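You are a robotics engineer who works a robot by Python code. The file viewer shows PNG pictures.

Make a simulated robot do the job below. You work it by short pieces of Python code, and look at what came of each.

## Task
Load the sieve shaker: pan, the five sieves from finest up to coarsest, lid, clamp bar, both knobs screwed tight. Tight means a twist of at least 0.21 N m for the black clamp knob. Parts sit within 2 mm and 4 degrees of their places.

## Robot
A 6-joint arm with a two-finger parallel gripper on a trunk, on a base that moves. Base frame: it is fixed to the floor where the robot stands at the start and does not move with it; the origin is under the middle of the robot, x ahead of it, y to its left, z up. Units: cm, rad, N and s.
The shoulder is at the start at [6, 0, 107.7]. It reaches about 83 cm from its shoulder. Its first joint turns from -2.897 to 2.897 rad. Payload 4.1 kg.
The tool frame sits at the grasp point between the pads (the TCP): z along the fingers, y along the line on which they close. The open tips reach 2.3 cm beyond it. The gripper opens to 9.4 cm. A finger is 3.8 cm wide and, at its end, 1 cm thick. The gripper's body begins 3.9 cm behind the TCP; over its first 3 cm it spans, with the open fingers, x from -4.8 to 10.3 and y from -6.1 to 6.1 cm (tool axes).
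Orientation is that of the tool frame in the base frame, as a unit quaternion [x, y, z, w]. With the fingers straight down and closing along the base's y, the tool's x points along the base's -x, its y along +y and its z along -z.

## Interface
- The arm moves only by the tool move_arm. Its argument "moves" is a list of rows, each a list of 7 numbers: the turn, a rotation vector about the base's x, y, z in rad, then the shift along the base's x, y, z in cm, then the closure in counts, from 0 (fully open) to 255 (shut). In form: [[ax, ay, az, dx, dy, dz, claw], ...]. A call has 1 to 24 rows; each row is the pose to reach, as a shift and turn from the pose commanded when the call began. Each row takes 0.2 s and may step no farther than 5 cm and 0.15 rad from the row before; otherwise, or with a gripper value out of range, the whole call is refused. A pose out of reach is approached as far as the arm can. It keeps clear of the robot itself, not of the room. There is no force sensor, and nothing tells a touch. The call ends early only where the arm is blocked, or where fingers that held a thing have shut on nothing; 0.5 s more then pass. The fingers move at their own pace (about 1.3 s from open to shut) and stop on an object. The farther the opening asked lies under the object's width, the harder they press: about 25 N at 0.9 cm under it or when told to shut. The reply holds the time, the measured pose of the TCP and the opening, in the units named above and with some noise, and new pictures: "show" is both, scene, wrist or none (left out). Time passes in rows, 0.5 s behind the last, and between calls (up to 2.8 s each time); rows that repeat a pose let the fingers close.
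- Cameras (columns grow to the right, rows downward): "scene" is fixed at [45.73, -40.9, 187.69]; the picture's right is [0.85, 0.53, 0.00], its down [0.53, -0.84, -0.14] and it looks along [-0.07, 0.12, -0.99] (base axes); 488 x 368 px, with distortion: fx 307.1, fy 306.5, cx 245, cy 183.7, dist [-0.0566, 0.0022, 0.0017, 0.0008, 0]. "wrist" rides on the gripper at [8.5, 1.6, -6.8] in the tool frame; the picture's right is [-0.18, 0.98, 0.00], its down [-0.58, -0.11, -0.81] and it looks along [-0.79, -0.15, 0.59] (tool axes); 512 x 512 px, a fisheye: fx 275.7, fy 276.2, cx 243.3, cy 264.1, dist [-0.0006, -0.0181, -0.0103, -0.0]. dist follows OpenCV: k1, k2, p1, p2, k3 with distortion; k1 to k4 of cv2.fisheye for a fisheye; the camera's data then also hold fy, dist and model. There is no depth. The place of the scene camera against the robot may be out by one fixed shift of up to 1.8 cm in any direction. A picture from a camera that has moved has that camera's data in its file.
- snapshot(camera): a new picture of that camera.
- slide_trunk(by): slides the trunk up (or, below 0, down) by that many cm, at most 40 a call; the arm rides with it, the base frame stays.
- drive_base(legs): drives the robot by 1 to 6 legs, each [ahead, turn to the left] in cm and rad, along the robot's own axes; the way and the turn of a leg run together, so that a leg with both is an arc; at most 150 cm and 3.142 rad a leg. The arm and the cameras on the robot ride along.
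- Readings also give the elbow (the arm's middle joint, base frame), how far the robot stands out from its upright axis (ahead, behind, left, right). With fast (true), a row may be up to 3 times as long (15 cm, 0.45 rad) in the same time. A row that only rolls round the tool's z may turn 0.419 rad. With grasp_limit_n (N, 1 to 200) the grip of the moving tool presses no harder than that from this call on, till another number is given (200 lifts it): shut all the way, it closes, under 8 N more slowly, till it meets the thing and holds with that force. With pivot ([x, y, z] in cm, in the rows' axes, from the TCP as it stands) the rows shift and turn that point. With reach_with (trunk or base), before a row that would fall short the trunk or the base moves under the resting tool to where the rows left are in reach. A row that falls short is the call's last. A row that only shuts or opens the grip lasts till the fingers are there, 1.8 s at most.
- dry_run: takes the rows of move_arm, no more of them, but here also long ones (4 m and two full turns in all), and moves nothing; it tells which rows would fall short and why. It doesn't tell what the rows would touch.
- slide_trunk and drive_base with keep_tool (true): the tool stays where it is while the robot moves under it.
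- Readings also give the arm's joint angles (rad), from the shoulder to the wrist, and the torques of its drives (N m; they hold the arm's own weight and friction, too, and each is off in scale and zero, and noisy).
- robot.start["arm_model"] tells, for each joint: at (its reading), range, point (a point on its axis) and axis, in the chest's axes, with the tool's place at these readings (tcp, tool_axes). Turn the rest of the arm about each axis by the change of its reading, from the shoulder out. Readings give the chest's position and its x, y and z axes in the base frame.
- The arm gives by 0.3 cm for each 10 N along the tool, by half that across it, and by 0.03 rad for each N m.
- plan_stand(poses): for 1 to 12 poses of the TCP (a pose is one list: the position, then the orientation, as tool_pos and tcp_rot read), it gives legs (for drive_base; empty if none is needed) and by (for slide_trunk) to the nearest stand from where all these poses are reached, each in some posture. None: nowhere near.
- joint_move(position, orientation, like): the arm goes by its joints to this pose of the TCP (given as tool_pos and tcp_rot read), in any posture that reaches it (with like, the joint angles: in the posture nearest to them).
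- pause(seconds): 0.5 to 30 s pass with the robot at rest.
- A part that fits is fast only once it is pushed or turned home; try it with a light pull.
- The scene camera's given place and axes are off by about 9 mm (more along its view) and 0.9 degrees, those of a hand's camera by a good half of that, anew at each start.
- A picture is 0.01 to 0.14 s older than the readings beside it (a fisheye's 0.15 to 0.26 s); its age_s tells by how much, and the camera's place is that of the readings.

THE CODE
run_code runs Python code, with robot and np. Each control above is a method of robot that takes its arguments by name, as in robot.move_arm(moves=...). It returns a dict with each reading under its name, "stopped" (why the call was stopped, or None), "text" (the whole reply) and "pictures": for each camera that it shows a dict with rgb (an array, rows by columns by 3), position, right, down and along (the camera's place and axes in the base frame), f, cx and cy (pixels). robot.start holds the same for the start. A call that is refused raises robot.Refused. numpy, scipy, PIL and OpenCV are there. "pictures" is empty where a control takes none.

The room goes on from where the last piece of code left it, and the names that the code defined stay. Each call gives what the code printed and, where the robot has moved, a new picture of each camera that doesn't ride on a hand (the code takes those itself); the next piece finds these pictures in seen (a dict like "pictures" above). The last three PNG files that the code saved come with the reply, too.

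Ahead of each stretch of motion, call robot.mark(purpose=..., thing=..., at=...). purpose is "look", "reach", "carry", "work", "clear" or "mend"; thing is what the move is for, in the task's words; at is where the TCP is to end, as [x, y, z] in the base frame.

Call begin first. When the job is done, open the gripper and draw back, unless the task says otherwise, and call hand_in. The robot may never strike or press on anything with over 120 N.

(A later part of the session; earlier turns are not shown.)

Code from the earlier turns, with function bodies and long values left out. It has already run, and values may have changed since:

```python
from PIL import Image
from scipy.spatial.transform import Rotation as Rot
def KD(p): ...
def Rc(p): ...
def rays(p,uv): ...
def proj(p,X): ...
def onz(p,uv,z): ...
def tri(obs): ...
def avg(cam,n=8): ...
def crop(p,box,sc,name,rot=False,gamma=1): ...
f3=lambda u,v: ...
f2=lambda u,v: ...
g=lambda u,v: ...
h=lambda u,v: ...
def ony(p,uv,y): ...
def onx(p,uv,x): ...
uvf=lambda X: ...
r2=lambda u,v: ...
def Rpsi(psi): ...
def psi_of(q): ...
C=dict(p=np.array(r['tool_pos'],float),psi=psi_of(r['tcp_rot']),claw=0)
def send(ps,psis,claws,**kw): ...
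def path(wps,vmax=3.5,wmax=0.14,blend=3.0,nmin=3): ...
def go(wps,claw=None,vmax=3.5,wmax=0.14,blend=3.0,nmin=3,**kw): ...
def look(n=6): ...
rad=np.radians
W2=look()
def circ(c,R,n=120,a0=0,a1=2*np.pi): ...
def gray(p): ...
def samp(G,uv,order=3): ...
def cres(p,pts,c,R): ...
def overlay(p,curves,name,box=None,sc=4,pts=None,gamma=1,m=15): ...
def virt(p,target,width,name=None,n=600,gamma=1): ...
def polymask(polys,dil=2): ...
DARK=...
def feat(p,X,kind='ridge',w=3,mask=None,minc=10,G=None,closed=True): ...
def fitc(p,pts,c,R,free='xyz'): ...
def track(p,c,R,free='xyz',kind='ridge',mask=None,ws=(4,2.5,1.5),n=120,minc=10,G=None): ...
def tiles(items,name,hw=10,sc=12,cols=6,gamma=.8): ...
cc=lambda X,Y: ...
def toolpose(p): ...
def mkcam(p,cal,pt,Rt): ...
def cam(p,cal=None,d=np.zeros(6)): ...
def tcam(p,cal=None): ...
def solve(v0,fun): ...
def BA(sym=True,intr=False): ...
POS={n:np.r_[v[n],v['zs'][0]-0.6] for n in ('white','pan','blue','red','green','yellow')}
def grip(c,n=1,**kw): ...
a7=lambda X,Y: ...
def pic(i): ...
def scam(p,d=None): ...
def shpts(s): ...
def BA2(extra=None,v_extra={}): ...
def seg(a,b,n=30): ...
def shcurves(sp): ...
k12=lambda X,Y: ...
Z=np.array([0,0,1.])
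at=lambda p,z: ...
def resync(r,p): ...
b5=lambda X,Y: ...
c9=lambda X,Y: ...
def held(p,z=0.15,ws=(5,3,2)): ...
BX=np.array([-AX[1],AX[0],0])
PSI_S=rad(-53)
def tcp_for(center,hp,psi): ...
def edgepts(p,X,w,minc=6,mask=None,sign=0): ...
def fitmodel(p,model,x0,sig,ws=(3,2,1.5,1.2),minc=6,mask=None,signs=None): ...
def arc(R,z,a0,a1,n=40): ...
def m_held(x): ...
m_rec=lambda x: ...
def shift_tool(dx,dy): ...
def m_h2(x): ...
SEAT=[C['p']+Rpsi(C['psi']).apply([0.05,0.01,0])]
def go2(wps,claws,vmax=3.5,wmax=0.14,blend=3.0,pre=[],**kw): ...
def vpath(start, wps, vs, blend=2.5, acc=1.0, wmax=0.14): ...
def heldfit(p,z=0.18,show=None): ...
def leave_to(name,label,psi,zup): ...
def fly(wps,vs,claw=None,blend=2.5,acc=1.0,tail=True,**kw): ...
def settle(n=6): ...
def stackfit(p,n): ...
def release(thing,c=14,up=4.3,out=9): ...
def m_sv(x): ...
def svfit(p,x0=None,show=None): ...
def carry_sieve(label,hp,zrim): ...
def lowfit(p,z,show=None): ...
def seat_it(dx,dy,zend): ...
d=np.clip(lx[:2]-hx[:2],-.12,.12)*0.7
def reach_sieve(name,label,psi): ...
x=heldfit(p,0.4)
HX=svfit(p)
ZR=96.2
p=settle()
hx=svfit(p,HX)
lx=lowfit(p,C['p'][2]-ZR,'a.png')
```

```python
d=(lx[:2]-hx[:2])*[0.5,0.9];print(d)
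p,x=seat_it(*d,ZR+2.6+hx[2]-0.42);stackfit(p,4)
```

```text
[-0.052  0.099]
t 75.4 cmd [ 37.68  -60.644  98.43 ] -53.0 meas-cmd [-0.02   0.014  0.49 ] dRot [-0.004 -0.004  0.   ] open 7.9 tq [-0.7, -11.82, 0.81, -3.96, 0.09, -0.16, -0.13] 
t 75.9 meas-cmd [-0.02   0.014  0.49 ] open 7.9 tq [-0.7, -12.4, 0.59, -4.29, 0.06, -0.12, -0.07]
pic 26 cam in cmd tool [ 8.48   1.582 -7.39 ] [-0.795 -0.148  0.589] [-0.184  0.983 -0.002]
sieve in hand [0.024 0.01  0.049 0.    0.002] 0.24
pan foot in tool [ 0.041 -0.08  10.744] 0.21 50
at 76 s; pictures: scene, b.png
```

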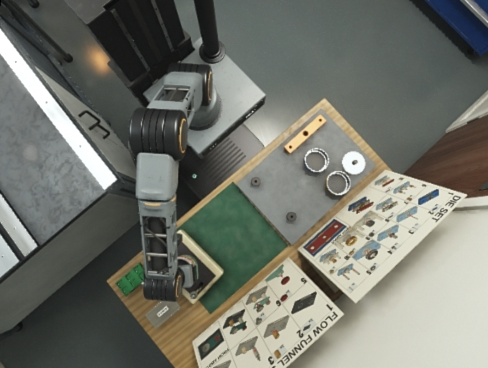

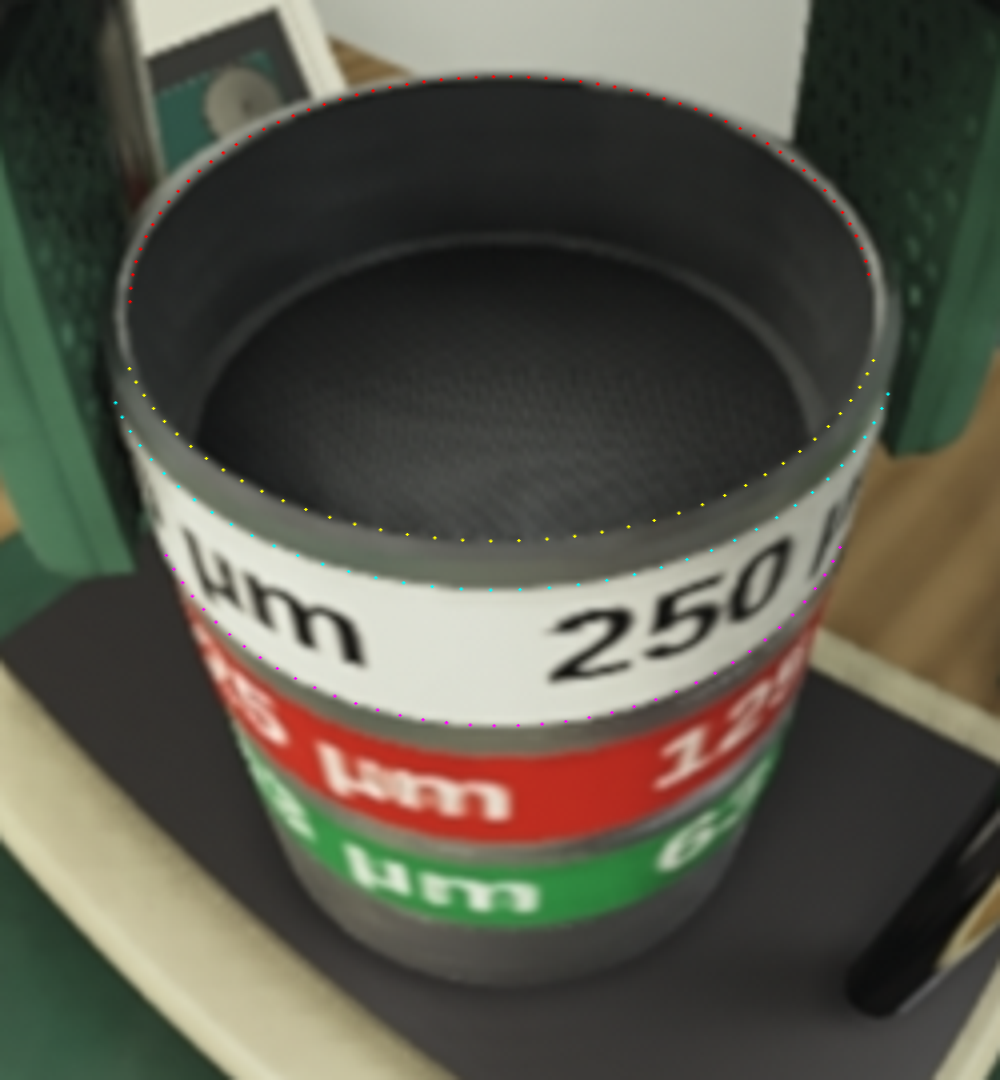

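```python
print(lowfit(p,2.67))
SEAT.append(np.array([37.62,-60.62,0]))
r=release('250 µm sieve',c=18,up=4.1)
r=reach_sieve('blue','500 µm sieve',PSI_S)
p=look();x=heldfit(p,0.4);crop(p,(0,0,512,512),2,'a.png',True);virt(cam(p),[37.5,-60.7,96],26,'b.png')
```

```text
lower rim in tool [-0.214  0.01   2.654] 0.56 [-0.214  0.     2.552] 0.51 73
[-0.214  0.     2.552]
t 77.8 cmd [ 37.68  -60.644 102.53 ] -53.0 meas-cmd [ 0.04   0.004 -0.03 ] dRot [-0.001 -0.002 -0.001] open 8.69 tq [-0.76, -17.77, 0.48, -7.47, 0.04, 0.15, -0.06] 
t 82.1 cmd [56.028 -8.348 87.08 ] -53.0 meas-cmd [ 0.022  0.058 -0.07 ] dRot [-0.003 -0.001 -0.001] open 9.39 tq [-0.56, -15.84, 0.49, -5.5, 0.1, 0.04, -0.13] 
pic 27 cam in cmd tool [ 8.498  1.548 -6.88 ] [-0.794 -0.149  0.59 ] [-0.186  0.983 -0.001]
held [-0.011 -0.066  0.494] [ 0.026 -0.101  0.45   0.003 -0.006] 0.19
at 82 s; pictures: scene, a.png, b.png
```

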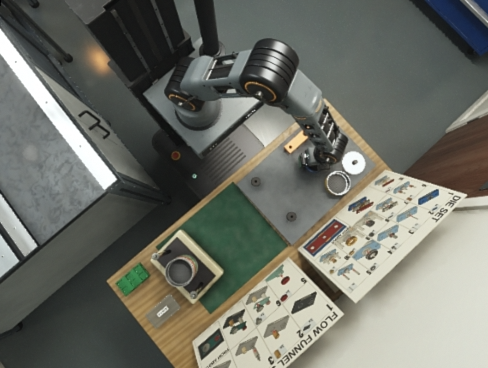

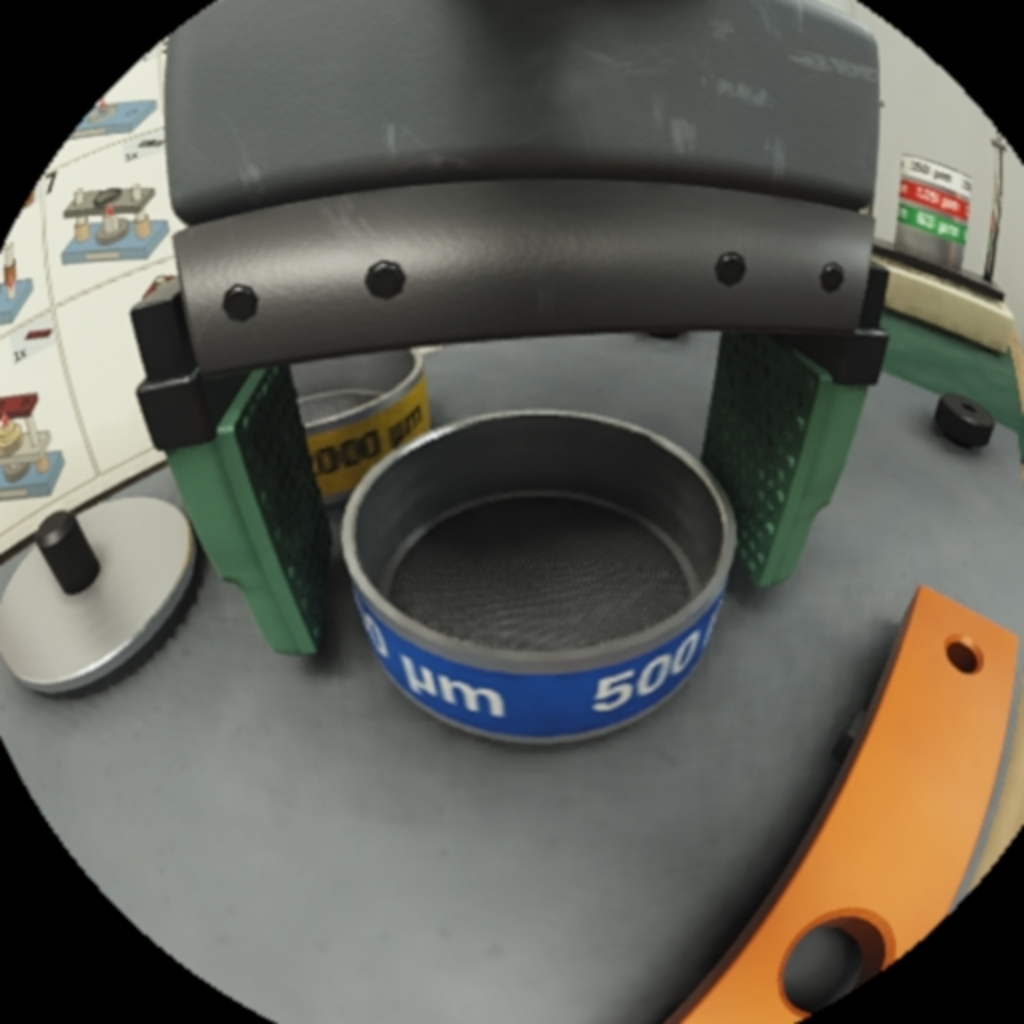

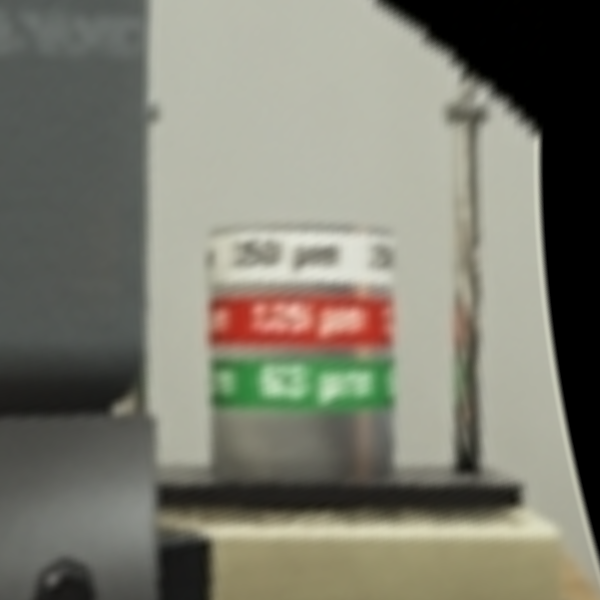

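```python
r=grip(255);p=look();HX=svfit(p);PBL=p
ZR=98.85
r=carry_sieve('500 µm sieve',HX,ZR)
p=settle();hx=svfit(p,HX);lx=lowfit(p,C['p'][2]-ZR-.05,'a.png');crop(p,(0,0,512,512),2,'b.png',True);PH4=p
```

```text
t 83.4 cmd [56.028 -8.348 87.08 ] -53.0 meas-cmd [ 0.032  0.078 -0.1  ] dRot [-0.003 -0.001 -0.001] open 7.89 tq [-0.77, -15.66, 0.56, -5.14, 0.11, 0.22, -0.09] 
pic 28 cam in cmd tool [ 8.502  1.576 -6.85 ] [-0.794 -0.149  0.589] [-0.186  0.983 -0.001]
sieve in hand [-0.008 -0.002  0.22   0.001 -0.007] 0.13
t 88.1 cmd [ 37.616 -60.612 103.07 ] -53.0 meas-cmd [ 0.024 -0.058 -0.3  ] dRot [-0.003 -0.001 -0.001] open 7.88 tq [-0.95, -18.83, 0.12, -7.29, 0.0, 0.07, 0.0] 
t 88.6 meas-cmd [-0.016 -0.098 -0.28 ] open 7.88 tq [-0.88, -18.25, 0.45, -7.5, 0.05, 0.18, -0.04]
pic 29 cam in cmd tool [ 8.668  1.478 -6.65 ] [-0.793 -0.149  0.59 ] [-0.184  0.983  0.001]
sieve in hand [ 0.004  0.005  0.193 -0.001 -0.006] 0.19
lower rim in tool [-0.131  0.062  4.177] 0.09 [-0.097  0.074  4.107] 0.18 142
at 89 s; pictures: scene, a.png, b.png
```

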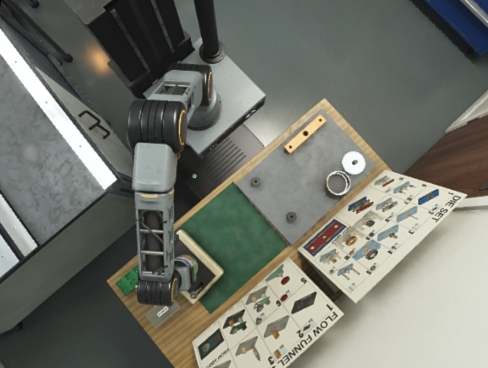

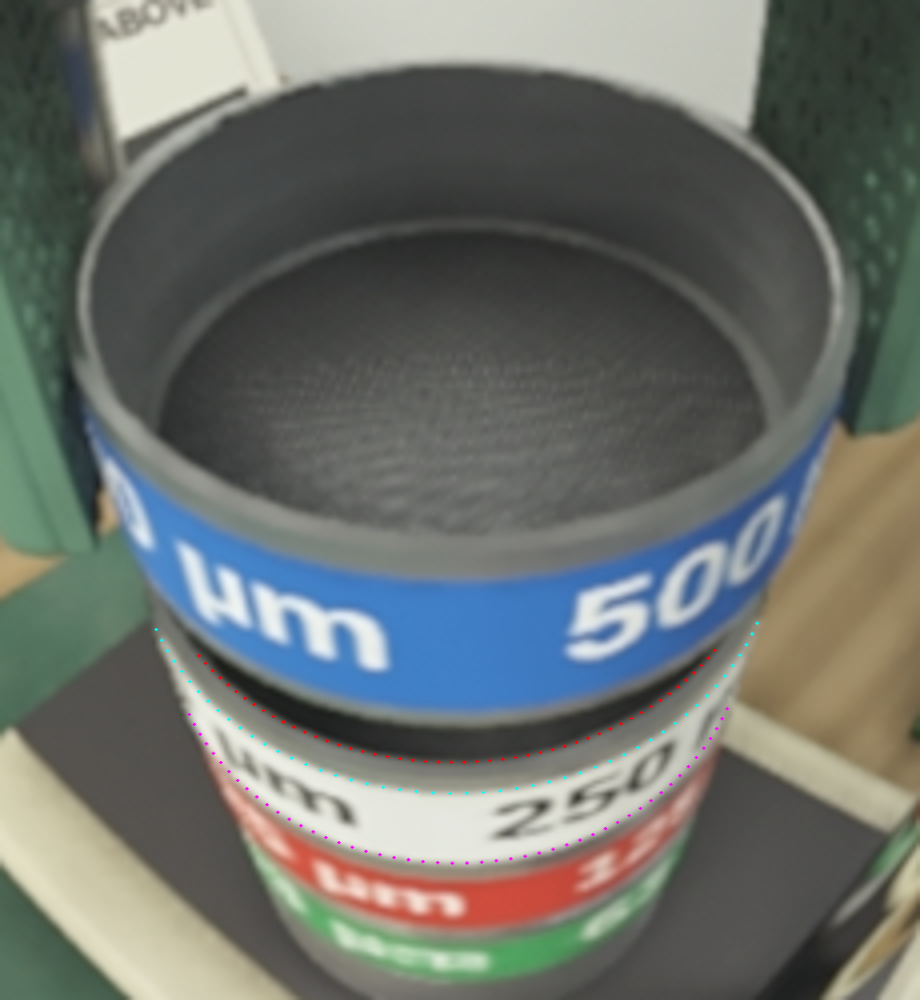

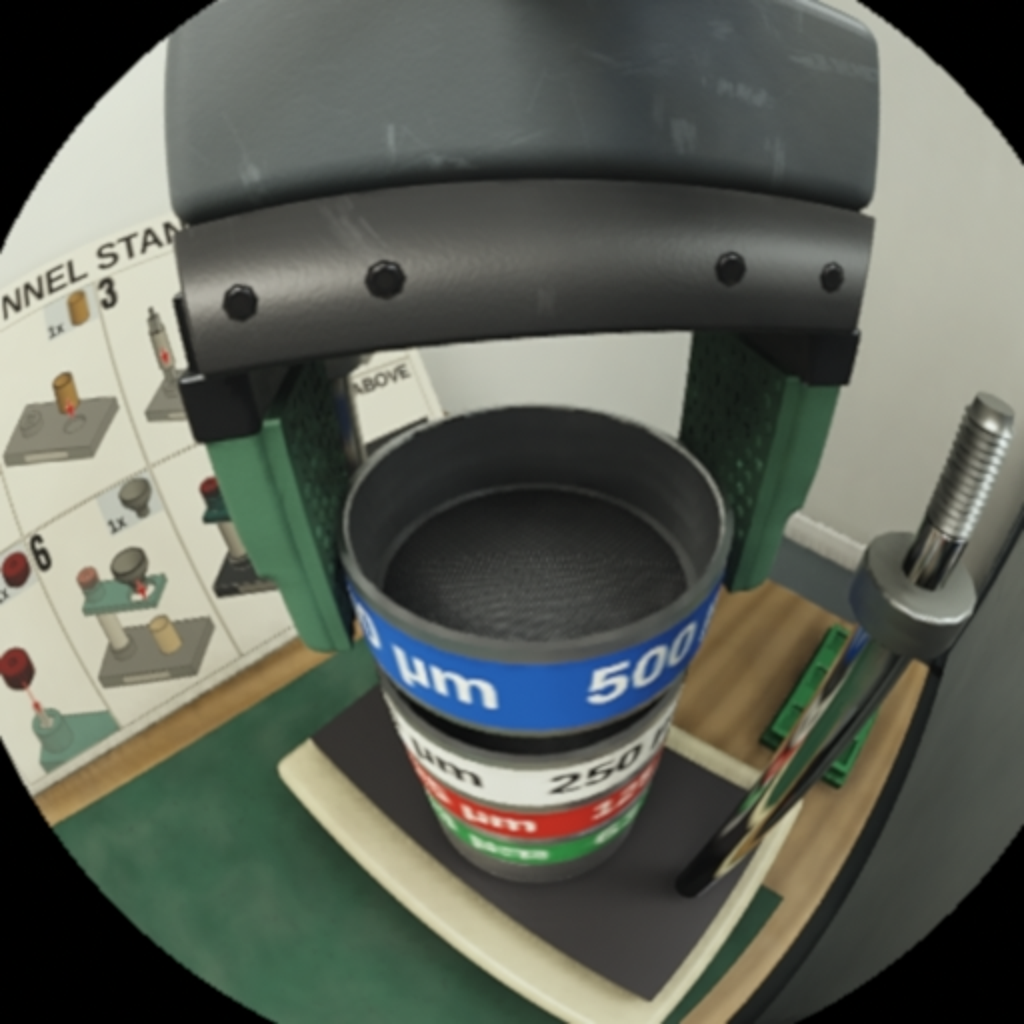

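```python
d=(lx[:2]-hx[:2])*[0.3,0.6];print(d)
p,x=seat_it(*d,ZR+2.6+hx[2]-0.38);stackfit(p,5);PS4=p
def labels(p,x,n):
    for k in range(1,n+1):
        m=lambda y:[arc(4.039,.319,-52,72,50)+y[:3],arc(4.039,2.328,-52,72,50)+y[:3]]
        y,pts,e2=fitmodel(tcam(p),m,[x[0],x[1],x[2]+2.61*k],[.3,.3,.3],ws=(2,1.5,1.2),minc=5);print(k,y-x[:3],e2)
labels(p,x,3)
```

```text
[-0.03   0.042]
t 90.2 cmd [ 37.668 -60.611 101.263] -53.0 meas-cmd [-0.008 -0.009  0.267] dRot [-0.004 -0.003 -0.001] open 7.88 tq [-0.82, -12.27, 0.41, -4.71, -0.01, 0.02, -0.02] 
t 90.7 meas-cmd [-0.008 -0.009  0.267] open 7.88 tq [-0.91, -13.2, 0.44, -4.56, 0.08, 0.01, -0.04]
pic 30 cam in cmd tool [ 8.64   1.53  -7.097] [-0.794 -0.148  0.59 ] [-0.182  0.983  0.001]
sieve in hand [ 0.002  0.002  0.194  0.001 -0.004] 0.17
pan foot in tool [ 0.034 -0.098 13.306] 0.18 50
1 [ 0.039 -0.022  2.461] 0.11
2 [-0.128 -0.059  5.451] 0.2
3 [ 0.011 -0.139  7.919] 0.27
at 91 s; pictures: scene, b.png
```

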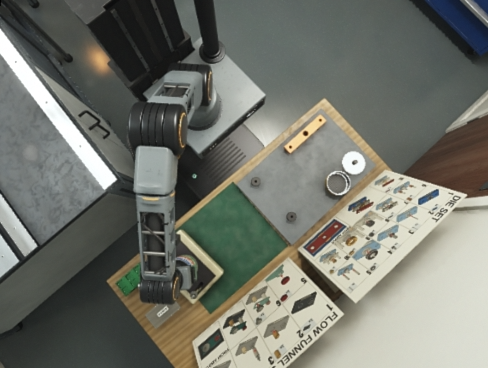

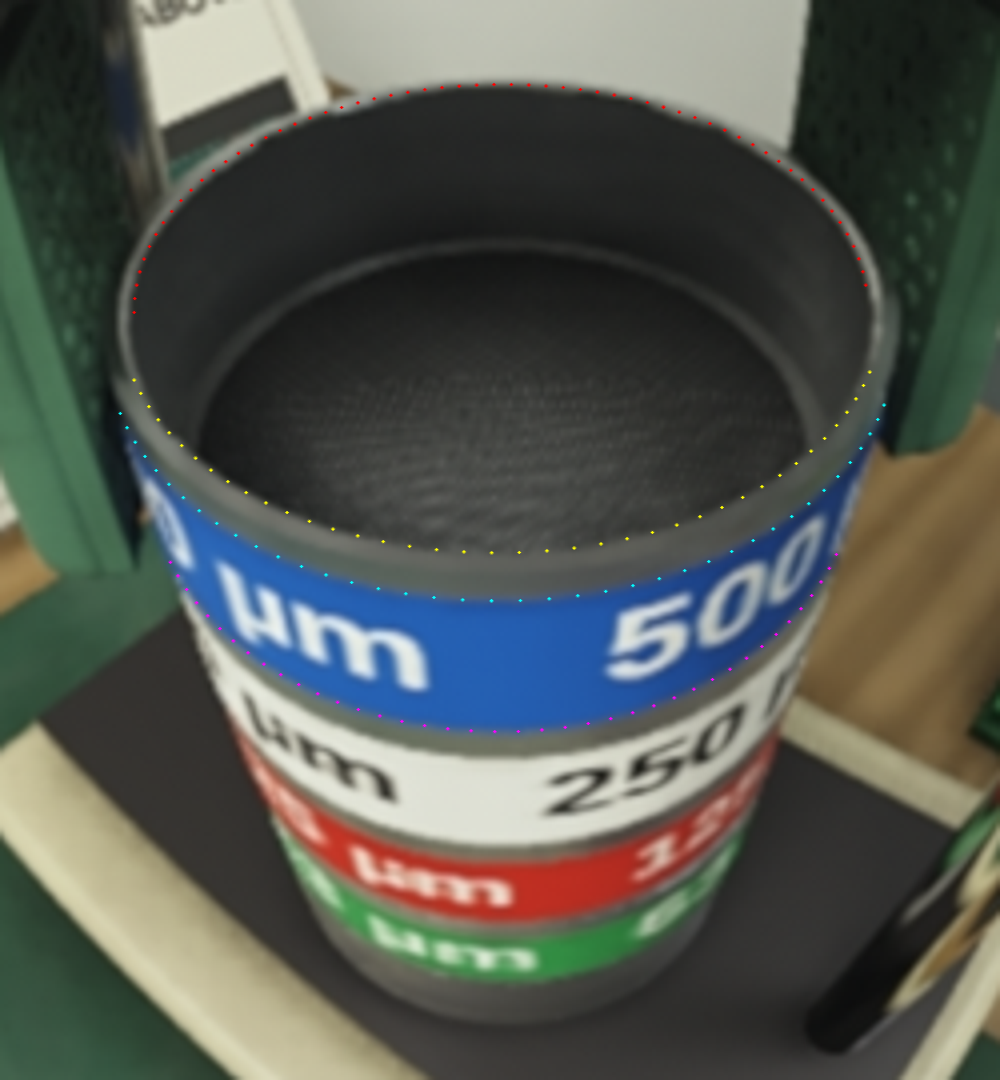

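```python
SEAT.append(np.array([37.62,-60.64,0]))
r=release('500 µm sieve',c=18,up=4.0)
r=reach_sieve('yellow','1000 µm sieve',rad(-62))
p=look();x=heldfit(p,0.4);crop(p,(0,0,512,512),2,'a.png',True)
```

```text
t 92.6 cmd [ 37.668 -60.611 105.263] -53.0 meas-cmd [ 0.112 -0.079 -0.063] dRot [-0.004 -0.003 -0.001] open 8.7 tq [-0.77, -16.9, 0.51, -7.63, 0.04, 0.07, -0.07] 
t 97.3 cmd [ 66.146 -11.258  87.08 ] -62.0 meas-cmd [ 0.114 -0.052 -0.17 ] dRot [ 0.001 -0.005  0.004] open 9.4 tq [-1.15, -19.97, 0.4, -5.91, 0.05, 0.18, -0.02] 
pic 31 cam in cmd tool [ 8.473  1.463 -6.79 ] [-0.796 -0.142  0.588] [-0.181  0.983 -0.007]
held [ 0.099 -0.005  0.195] [ 0.109 -0.035  0.197  0.007 -0.006] 0.21
at 97 s; pictures: scene, a.png
```

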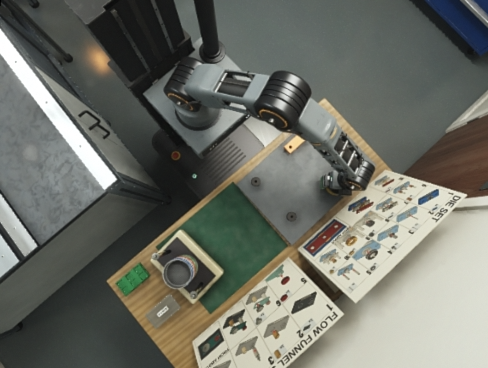

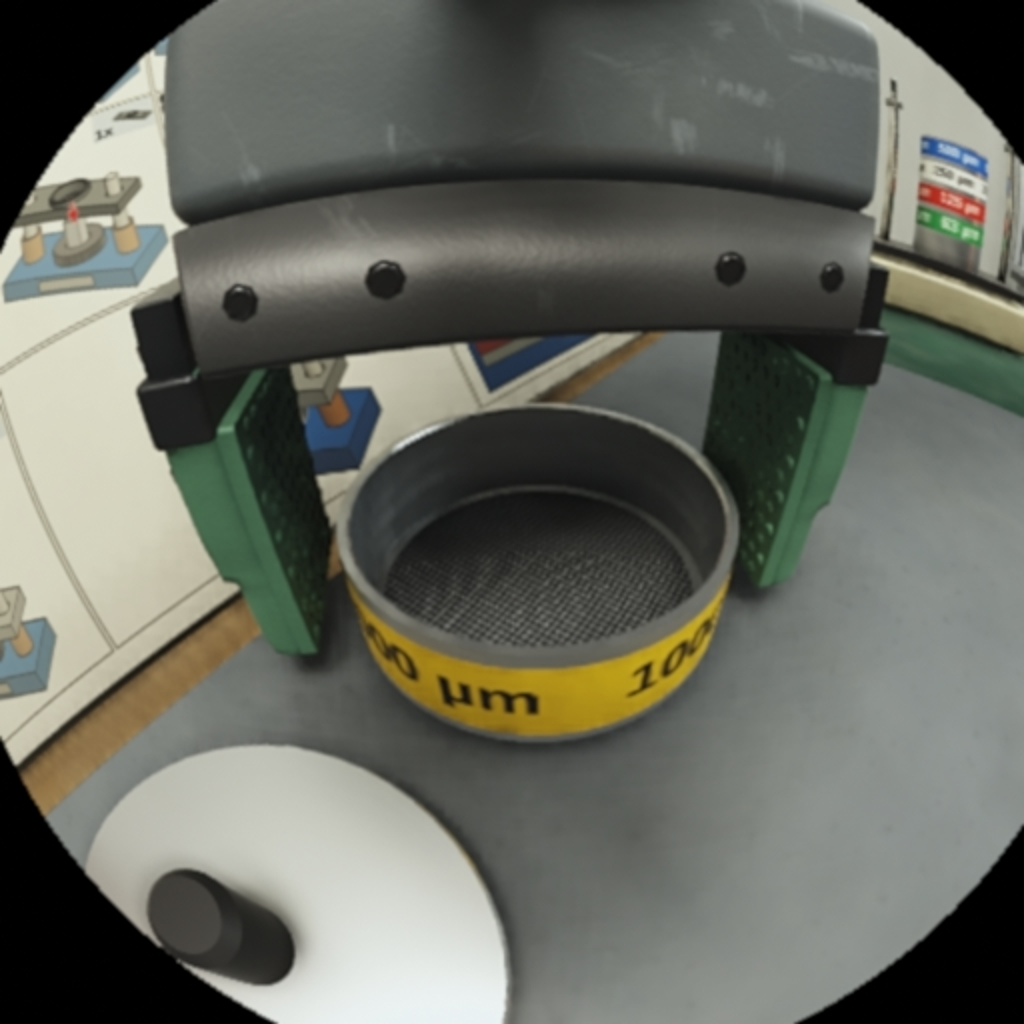

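```python
r=grip(255);p=look();HX=svfit(p);PYE=p
ZR=101.45
r=carry_sieve('1000 µm sieve',HX,ZR)
p=settle();hx=svfit(p,HX);lx=lowfit(p,C['p'][2]-ZR-.05,'a.png');crop(p,(0,0,512,512),2,'b.png',True);PH5=p
```

```text
t 98.6 cmd [ 66.146 -11.258  87.08 ] -62.0 meas-cmd [ 0.084 -0.062 -0.16 ] dRot [-0.004 -0.007 -0.005] open 7.97 tq [-0.97, -19.17, 0.46, -6.41, -0.04, 0.13, -0.01] 
pic 32 cam in cmd tool [ 8.458  1.512 -6.74 ] [-0.794 -0.149  0.59 ] [-0.189  0.982 -0.005]
sieve in hand [0.116 0.012 0.111 0.006 0.005] 0.2
t 103.3 cmd [ 37.68  -60.74  105.561] -53.0 meas-cmd [ 0.06  -0.02  -0.361] dRot [ 0.003 -0.004 -0.001] open 7.97 tq [-1.19, -18.6, 0.7, -7.43, 0.01, 0.06, -0.01] 
t 103.8 meas-cmd [ 0.07   0.03  -0.341] open 7.97 tq [-0.92, -18.38, 0.61, -7.52, 0.06, 0.11, -0.06]
pic 33 cam in cmd tool [ 8.567  1.559 -6.709] [-0.792 -0.148  0.592] [-0.185  0.983 -0.002]
sieve in hand [0.124 0.017 0.085 0.004 0.004] 0.22
lower rim in tool [0.049 0.001 4.066] 0.1 [0.064 0.002 4.042] 0.11 121
at 104 s; pictures: scene, a.png, b.png
```

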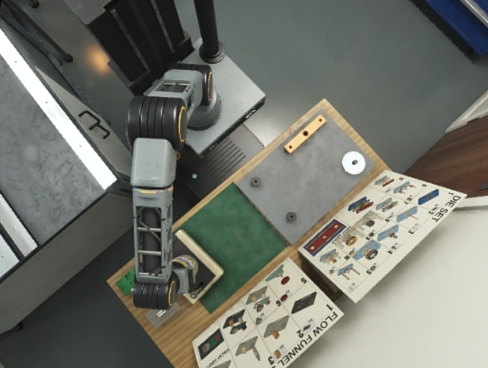

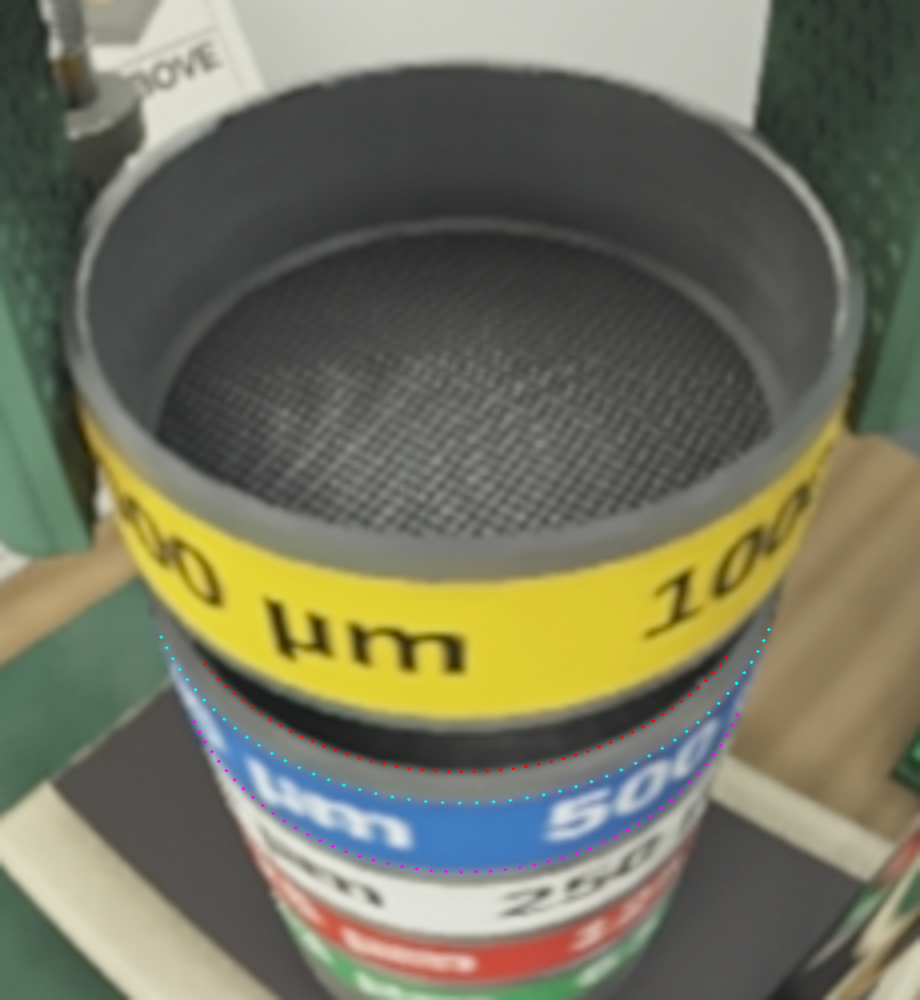

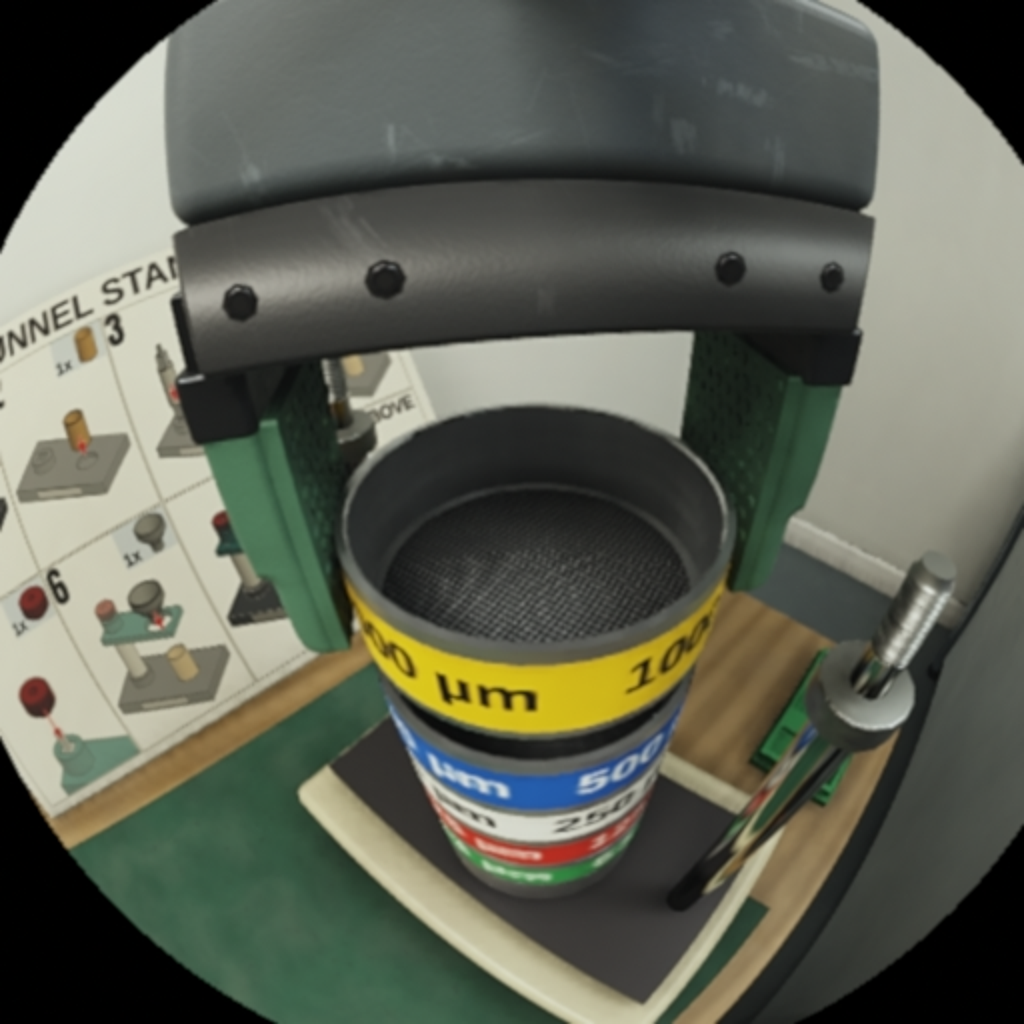

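```python
p,x=seat_it(0.0,-0.02,ZR+2.6+hx[2]-0.36);stackfit(p,6);PS5=p;labels(p,x,2)
cy_,cb_,c2_=cam(PYE),cam(PBL),cam(W2)
Image.fromarray(np.hstack([virt(c_,[67.9,-1.74,85.3],11,n=500,gamma=.7) for c_ in (cy_,cb_,c2_)])).save('a.png')
def m_lid(x):
    c=np.array([x[0],x[1],0])
    return [circ(c+x[2]*Z,4.0,80),circ(c+x[2]*Z,x[4],30),circ(c+x[3]*Z,x[4]-.12,30)]
xl=[67.9,-1.74,84.7,87.0,0.6]
ims=[]
for c_ in (cy_,cb_):
    overlay(c_,m_lid(xl),'t.png',sc=4,gamma=.7);ims.append(np.array(Image.open('t.png').resize((750,600))))
import os;os.remove('t.png')
Image.fromarray(np.hstack(ims)).save('c.png')
```

```text
t 105.1 cmd [ 37.664 -60.752 103.775] -53.0 meas-cmd [0.096 0.042 0.365] dRot [-0.002 -0.004 -0.006] open 7.97 tq [-0.97, -12.28, 0.54, -5.1, 0.0, -0.01, -0.03] 
t 105.6 meas-cmd [0.096 0.042 0.365] open 7.97 tq [-1.0, -13.37, 0.38, -4.93, 0.03, -0.05, -0.1]
pic 34 cam in cmd tool [ 8.463  1.501 -7.265] [-0.794 -0.148  0.59 ] [-0.186  0.983 -0.004]
sieve in hand [0.115 0.017 0.094 0.005 0.001] 0.23
pan foot in tool [ 0.023 -0.142 16.431] 0.2 46
1 [-0.057 -0.063  2.652] 0.15
2 [ 0.038 -0.051  5.064] 0.11
at 106 s; pictures: scene, b.png, a.png, c.png
```

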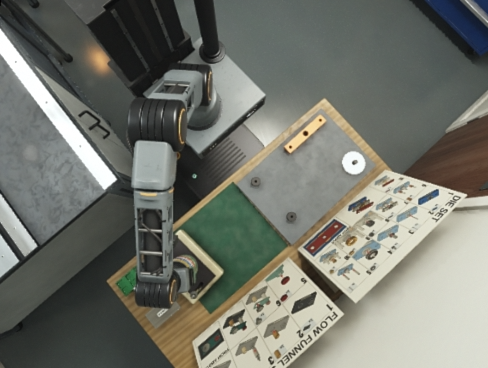

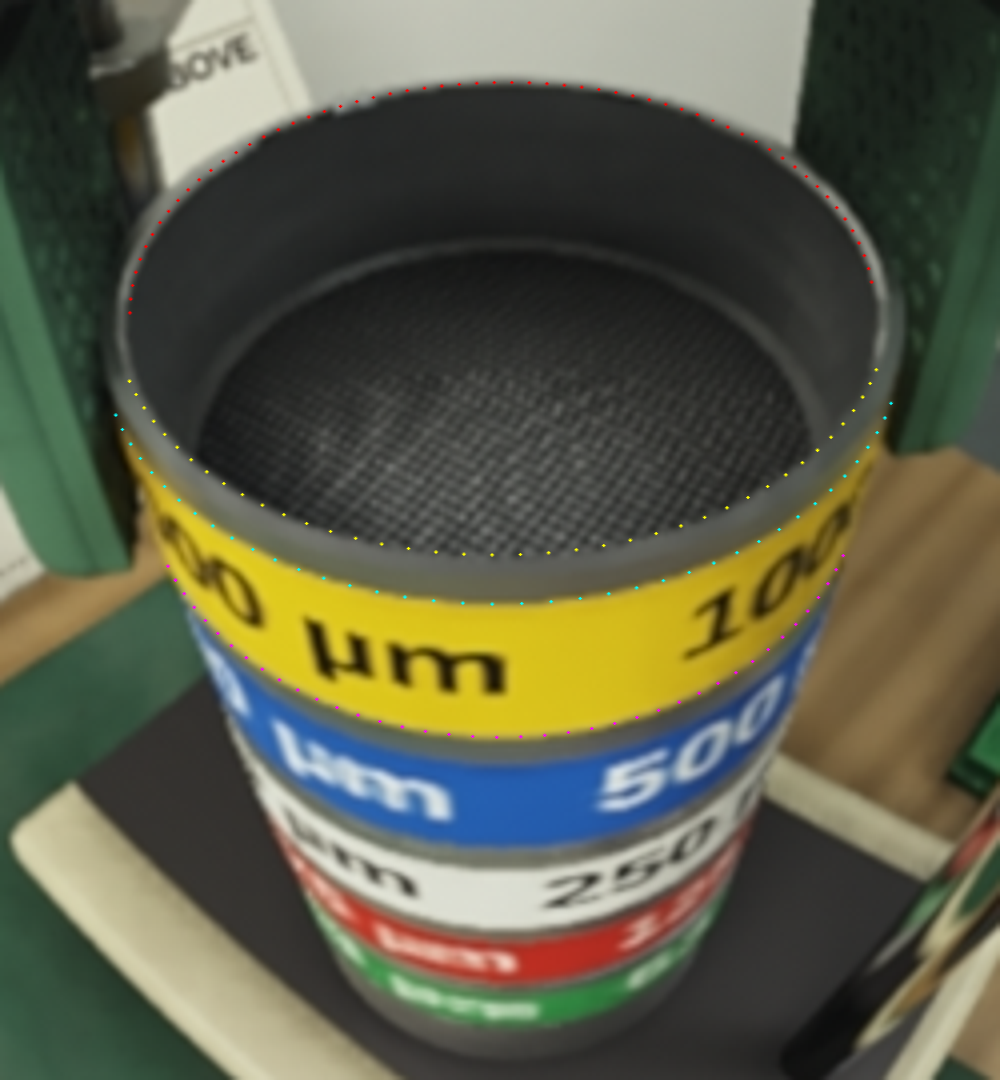

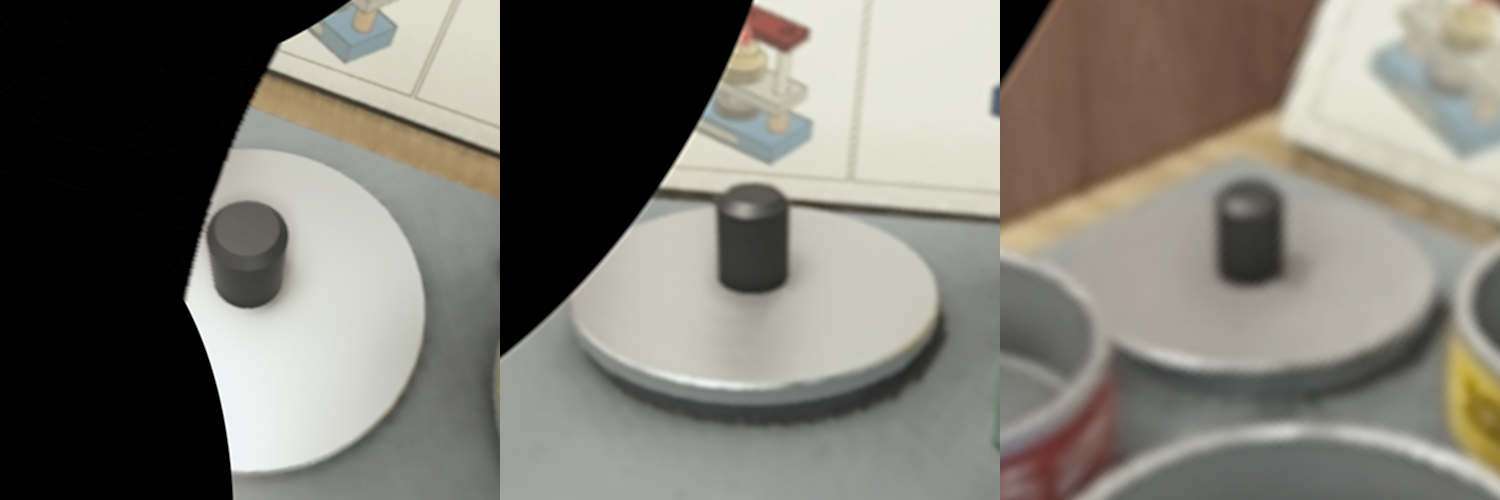

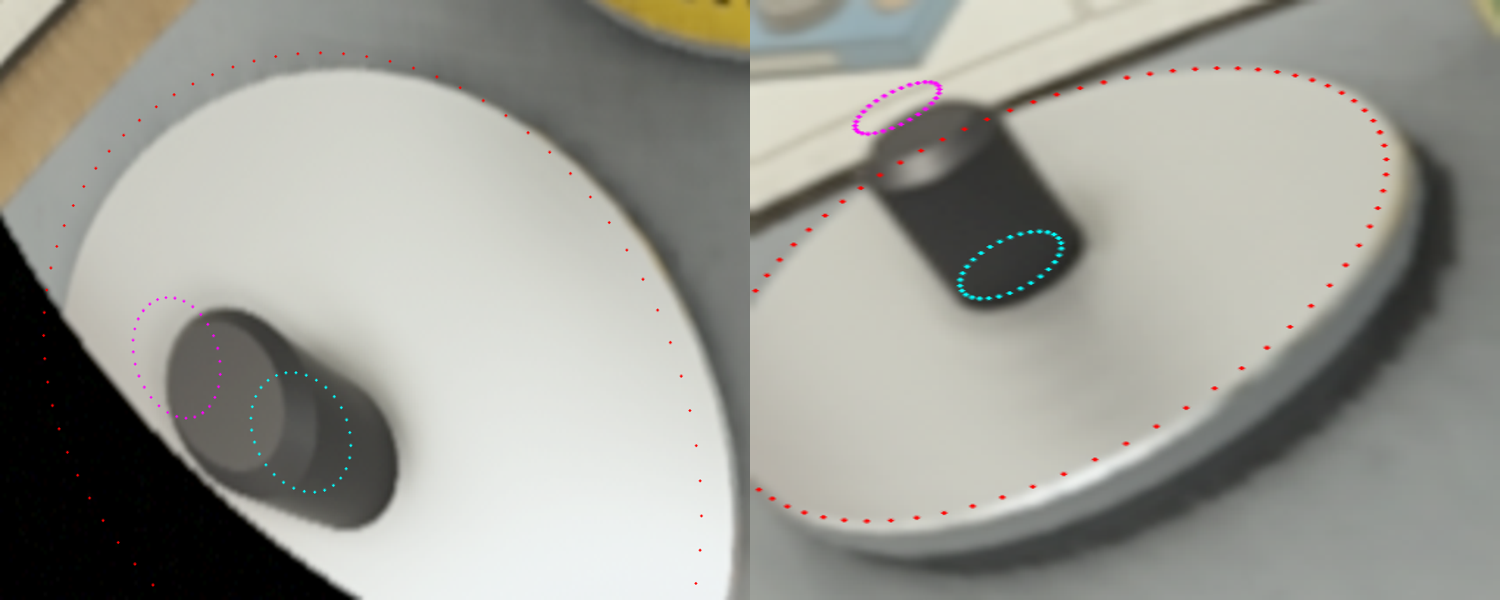

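```python
print(tri([(cy_,proj(cy_,virtpt)[0]) for virtpt in []]) if 0 else '')
def vpt(p,target,width,n,X,Y):
    o=np.array(p['position']);a=np.array(target,float)-o;a/=np.linalg.norm(a);rt=np.cross(a,[0,0,1]);rt/=np.linalg.norm(rt);dn=np.cross(a,rt)
    return proj(p,np.array(target)+((X+.5-n/2)*rt+(Y+.5-n/2)*dn)/n*width)[0]
tg_=[67.9,-1.74,85.3]
top=tri([(c_,vpt(c_,tg_,11,500,*xy)) for c_,xy in ((cy_,(247,228)),(cb_,(253,195)),(c2_,(250,192)))]);print('knob top',top)
for c_ in (cy_,cb_):
    x_,pts,e_=fitmodel(c_,lambda x:[arc(3.97,0,200,400,70)+x[:3]],[top[0][0],top[0][1],84.6],[.3,.3,.15],ws=(5,3,1.5),mask=DARK);print(x_,e_,len(pts))
```

```text
knob top (array([67.565, -1.813, 86.78 ]), [array([1.7, 2.4]), array([-0.1,  0.9]), array([ 0.2, -0.9])])
[67.545 -1.754 84.67 ] 0.1 61
[67.521 -1.759 84.815] 0.2 62
at 106 s; pictures: none, as the robot has not moved
```

```python
SEAT.append(C['p']+Rpsi(C['psi']).apply([x[0],0,0]))
r=release('1000 µm sieve',c=18,up=4.0)
p0=C['p'].copy();tg=np.array([67.5,-1.78,87.38]);psi=rad(-58)
robot.mark(purpose='reach',thing='lid',at=tg.tolist())
r=fly([(p0+10*BX+.3*Z,PSI_S),(at(tg,93.5),psi),(tg,psi)],[3.8,4.95,2.0],claw=lambda p:18 if (p-p0)@BX<9 else 150,blend=[2,2.5],acc=1.1,tail=False)
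p=settle()
def m_ld(x):
    Rm=Rot.from_rotvec([x[3],x[4],0]);f=lambda A:Rm.apply(A)+x[:3]
    return [f(arc(3.97,0,75,125,20)),f(arc(3.97,0,245,300,20)),f(arc(4.0,x[5],-55,70,50)),f(arc(x[6],0,-50,45,15))]
overlay(tcam(p),m_ld([0,0,2.5,0,0,.5,.7]),'a.png',(110,80,380,340),4,gamma=.7)
```

```text
t 107.2 cmd [ 37.664 -60.752 107.775] -53.0 meas-cmd [-0.034  0.042 -0.265] dRot [-0.002 -0.004 -0.006] open 8.76 tq [-0.85, -17.63, 0.48, -7.71, 0.04, 0.21, -0.07] 
t 111.9 cmd [67.5  -1.78 87.38] -58.0 meas-cmd [ 0.13  0.05 -0.11] dRot [-0.003 -0.001 -0.003] open 3.88 tq [-0.94, -21.04, 0.56, -6.31, 0.03, 0.03, -0.11] 
t 112.4 meas-cmd [ 0.11  0.03 -0.09] open 3.88 tq [-0.89, -20.9, 0.38, -6.4, 0.08, 0.05, -0.02]
pic 35 cam in cmd tool [ 8.571  1.606 -6.71 ] [-0.794 -0.15   0.59 ] [-0.185  0.983  0.001]
at 112 s; pictures: scene, a.png
```

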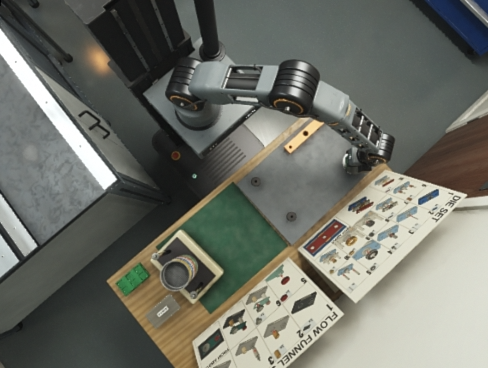

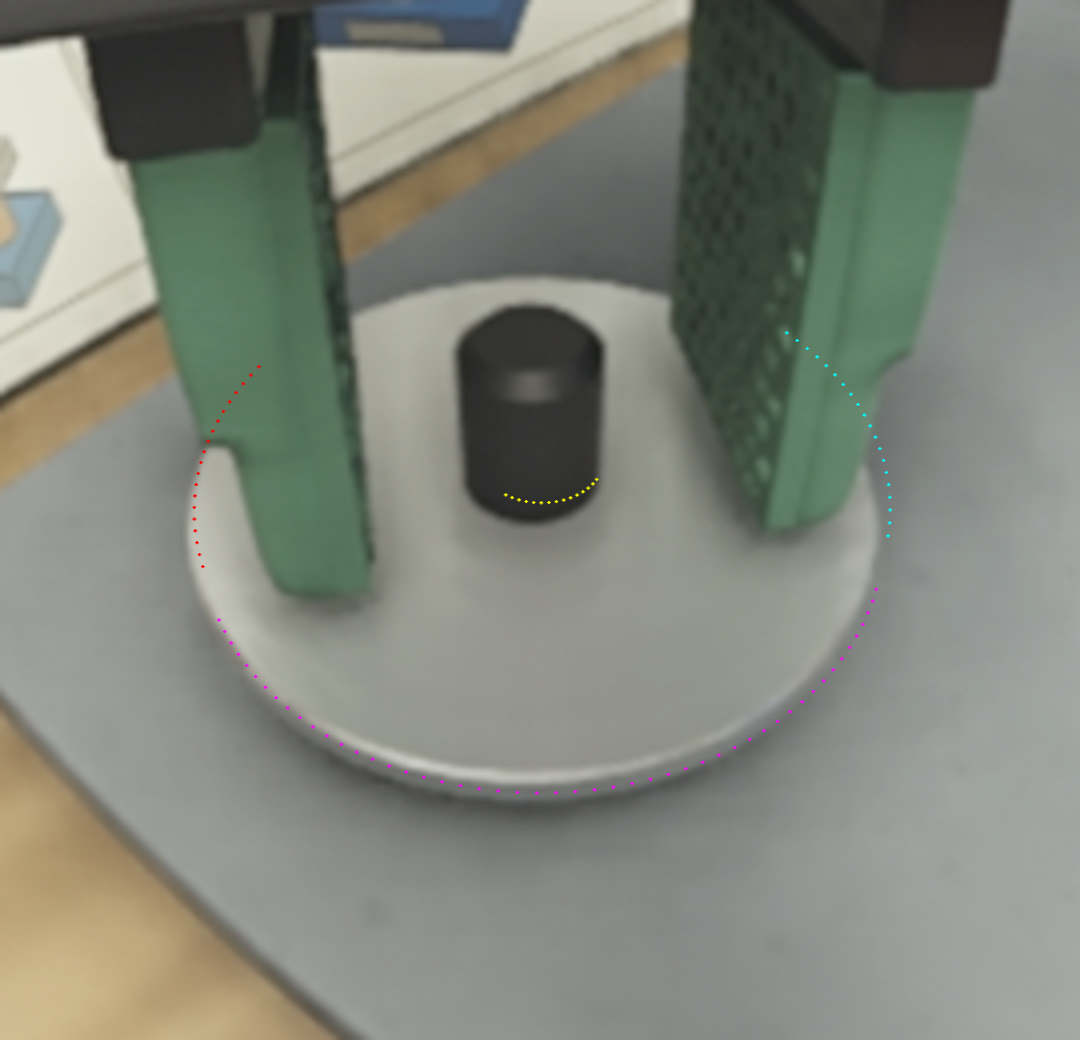

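```python
def m_l0(x):
    f=lambda A:A+x[:3]
    return [f(arc(3.97,0,165,210,20)),f(arc(4.0,0.1,85,106,10)),f(arc(4.0,0.1,280,298,10)),f(arc(4.0,x[3],-50,70,50)),f(arc(x[4],0,-50,70,20))]
x,pts,e_=fitmodel(tcam(p),m_l0,[0.02,0.12,2.68,.5,.7],[.3,.3,.3,.1,.05],ws=(2.5,1.5,1.2),minc=4);print(x,e_);XL0=x.copy()
overlay(tcam(p),m_l0(x),'a.png',(130,110,360,300),5,gamma=.7,pts=pts)
r=grip(255);p=look()
def m_ld(x):
    Rm=Rot.from_rotvec([x[3],x[4],0]);f=lambda A:Rm.apply(A)+x[:3]
    return [f(arc(4.0,0.1,85,122,20)),f(arc(4.0,0.1,258,298,20)),f(arc(4.0,XL0[3],-50,70,50)),f(arc(XL0[4],0,-50,30,15))]
HL,pts,e_=fitmodel(tcam(p),m_ld,[x[0],0,x[2],0,0],[.1,.3,.05,.01,.02],ws=(2.5,1.5,1.2),minc=4);print(HL,e_)
overlay(tcam(p),m_ld(HL),'b.png',(130,110,360,300),5,gamma=.7,pts=pts);PLID=p
```

```text
[-0.01   0.121  2.753  0.364  0.771] 0.1
t 114.1 cmd [67.5  -1.78 87.38] -58.0 meas-cmd [ 0.18  0.01 -0.1 ] dRot [-0.003 -0.001 -0.003] open 1.5 tq [-0.91, -20.31, 0.45, -6.66, 0.1, 0.12, -0.04] 
pic 36 cam in cmd tool [ 8.448  1.671 -6.79 ] [-0.795 -0.15   0.588] [-0.186  0.983 -0.   ]
[-0.085 -0.014  2.731 -0.001  0.015] 0.1
at 114 s; pictures: scene, a.png, b.png
```

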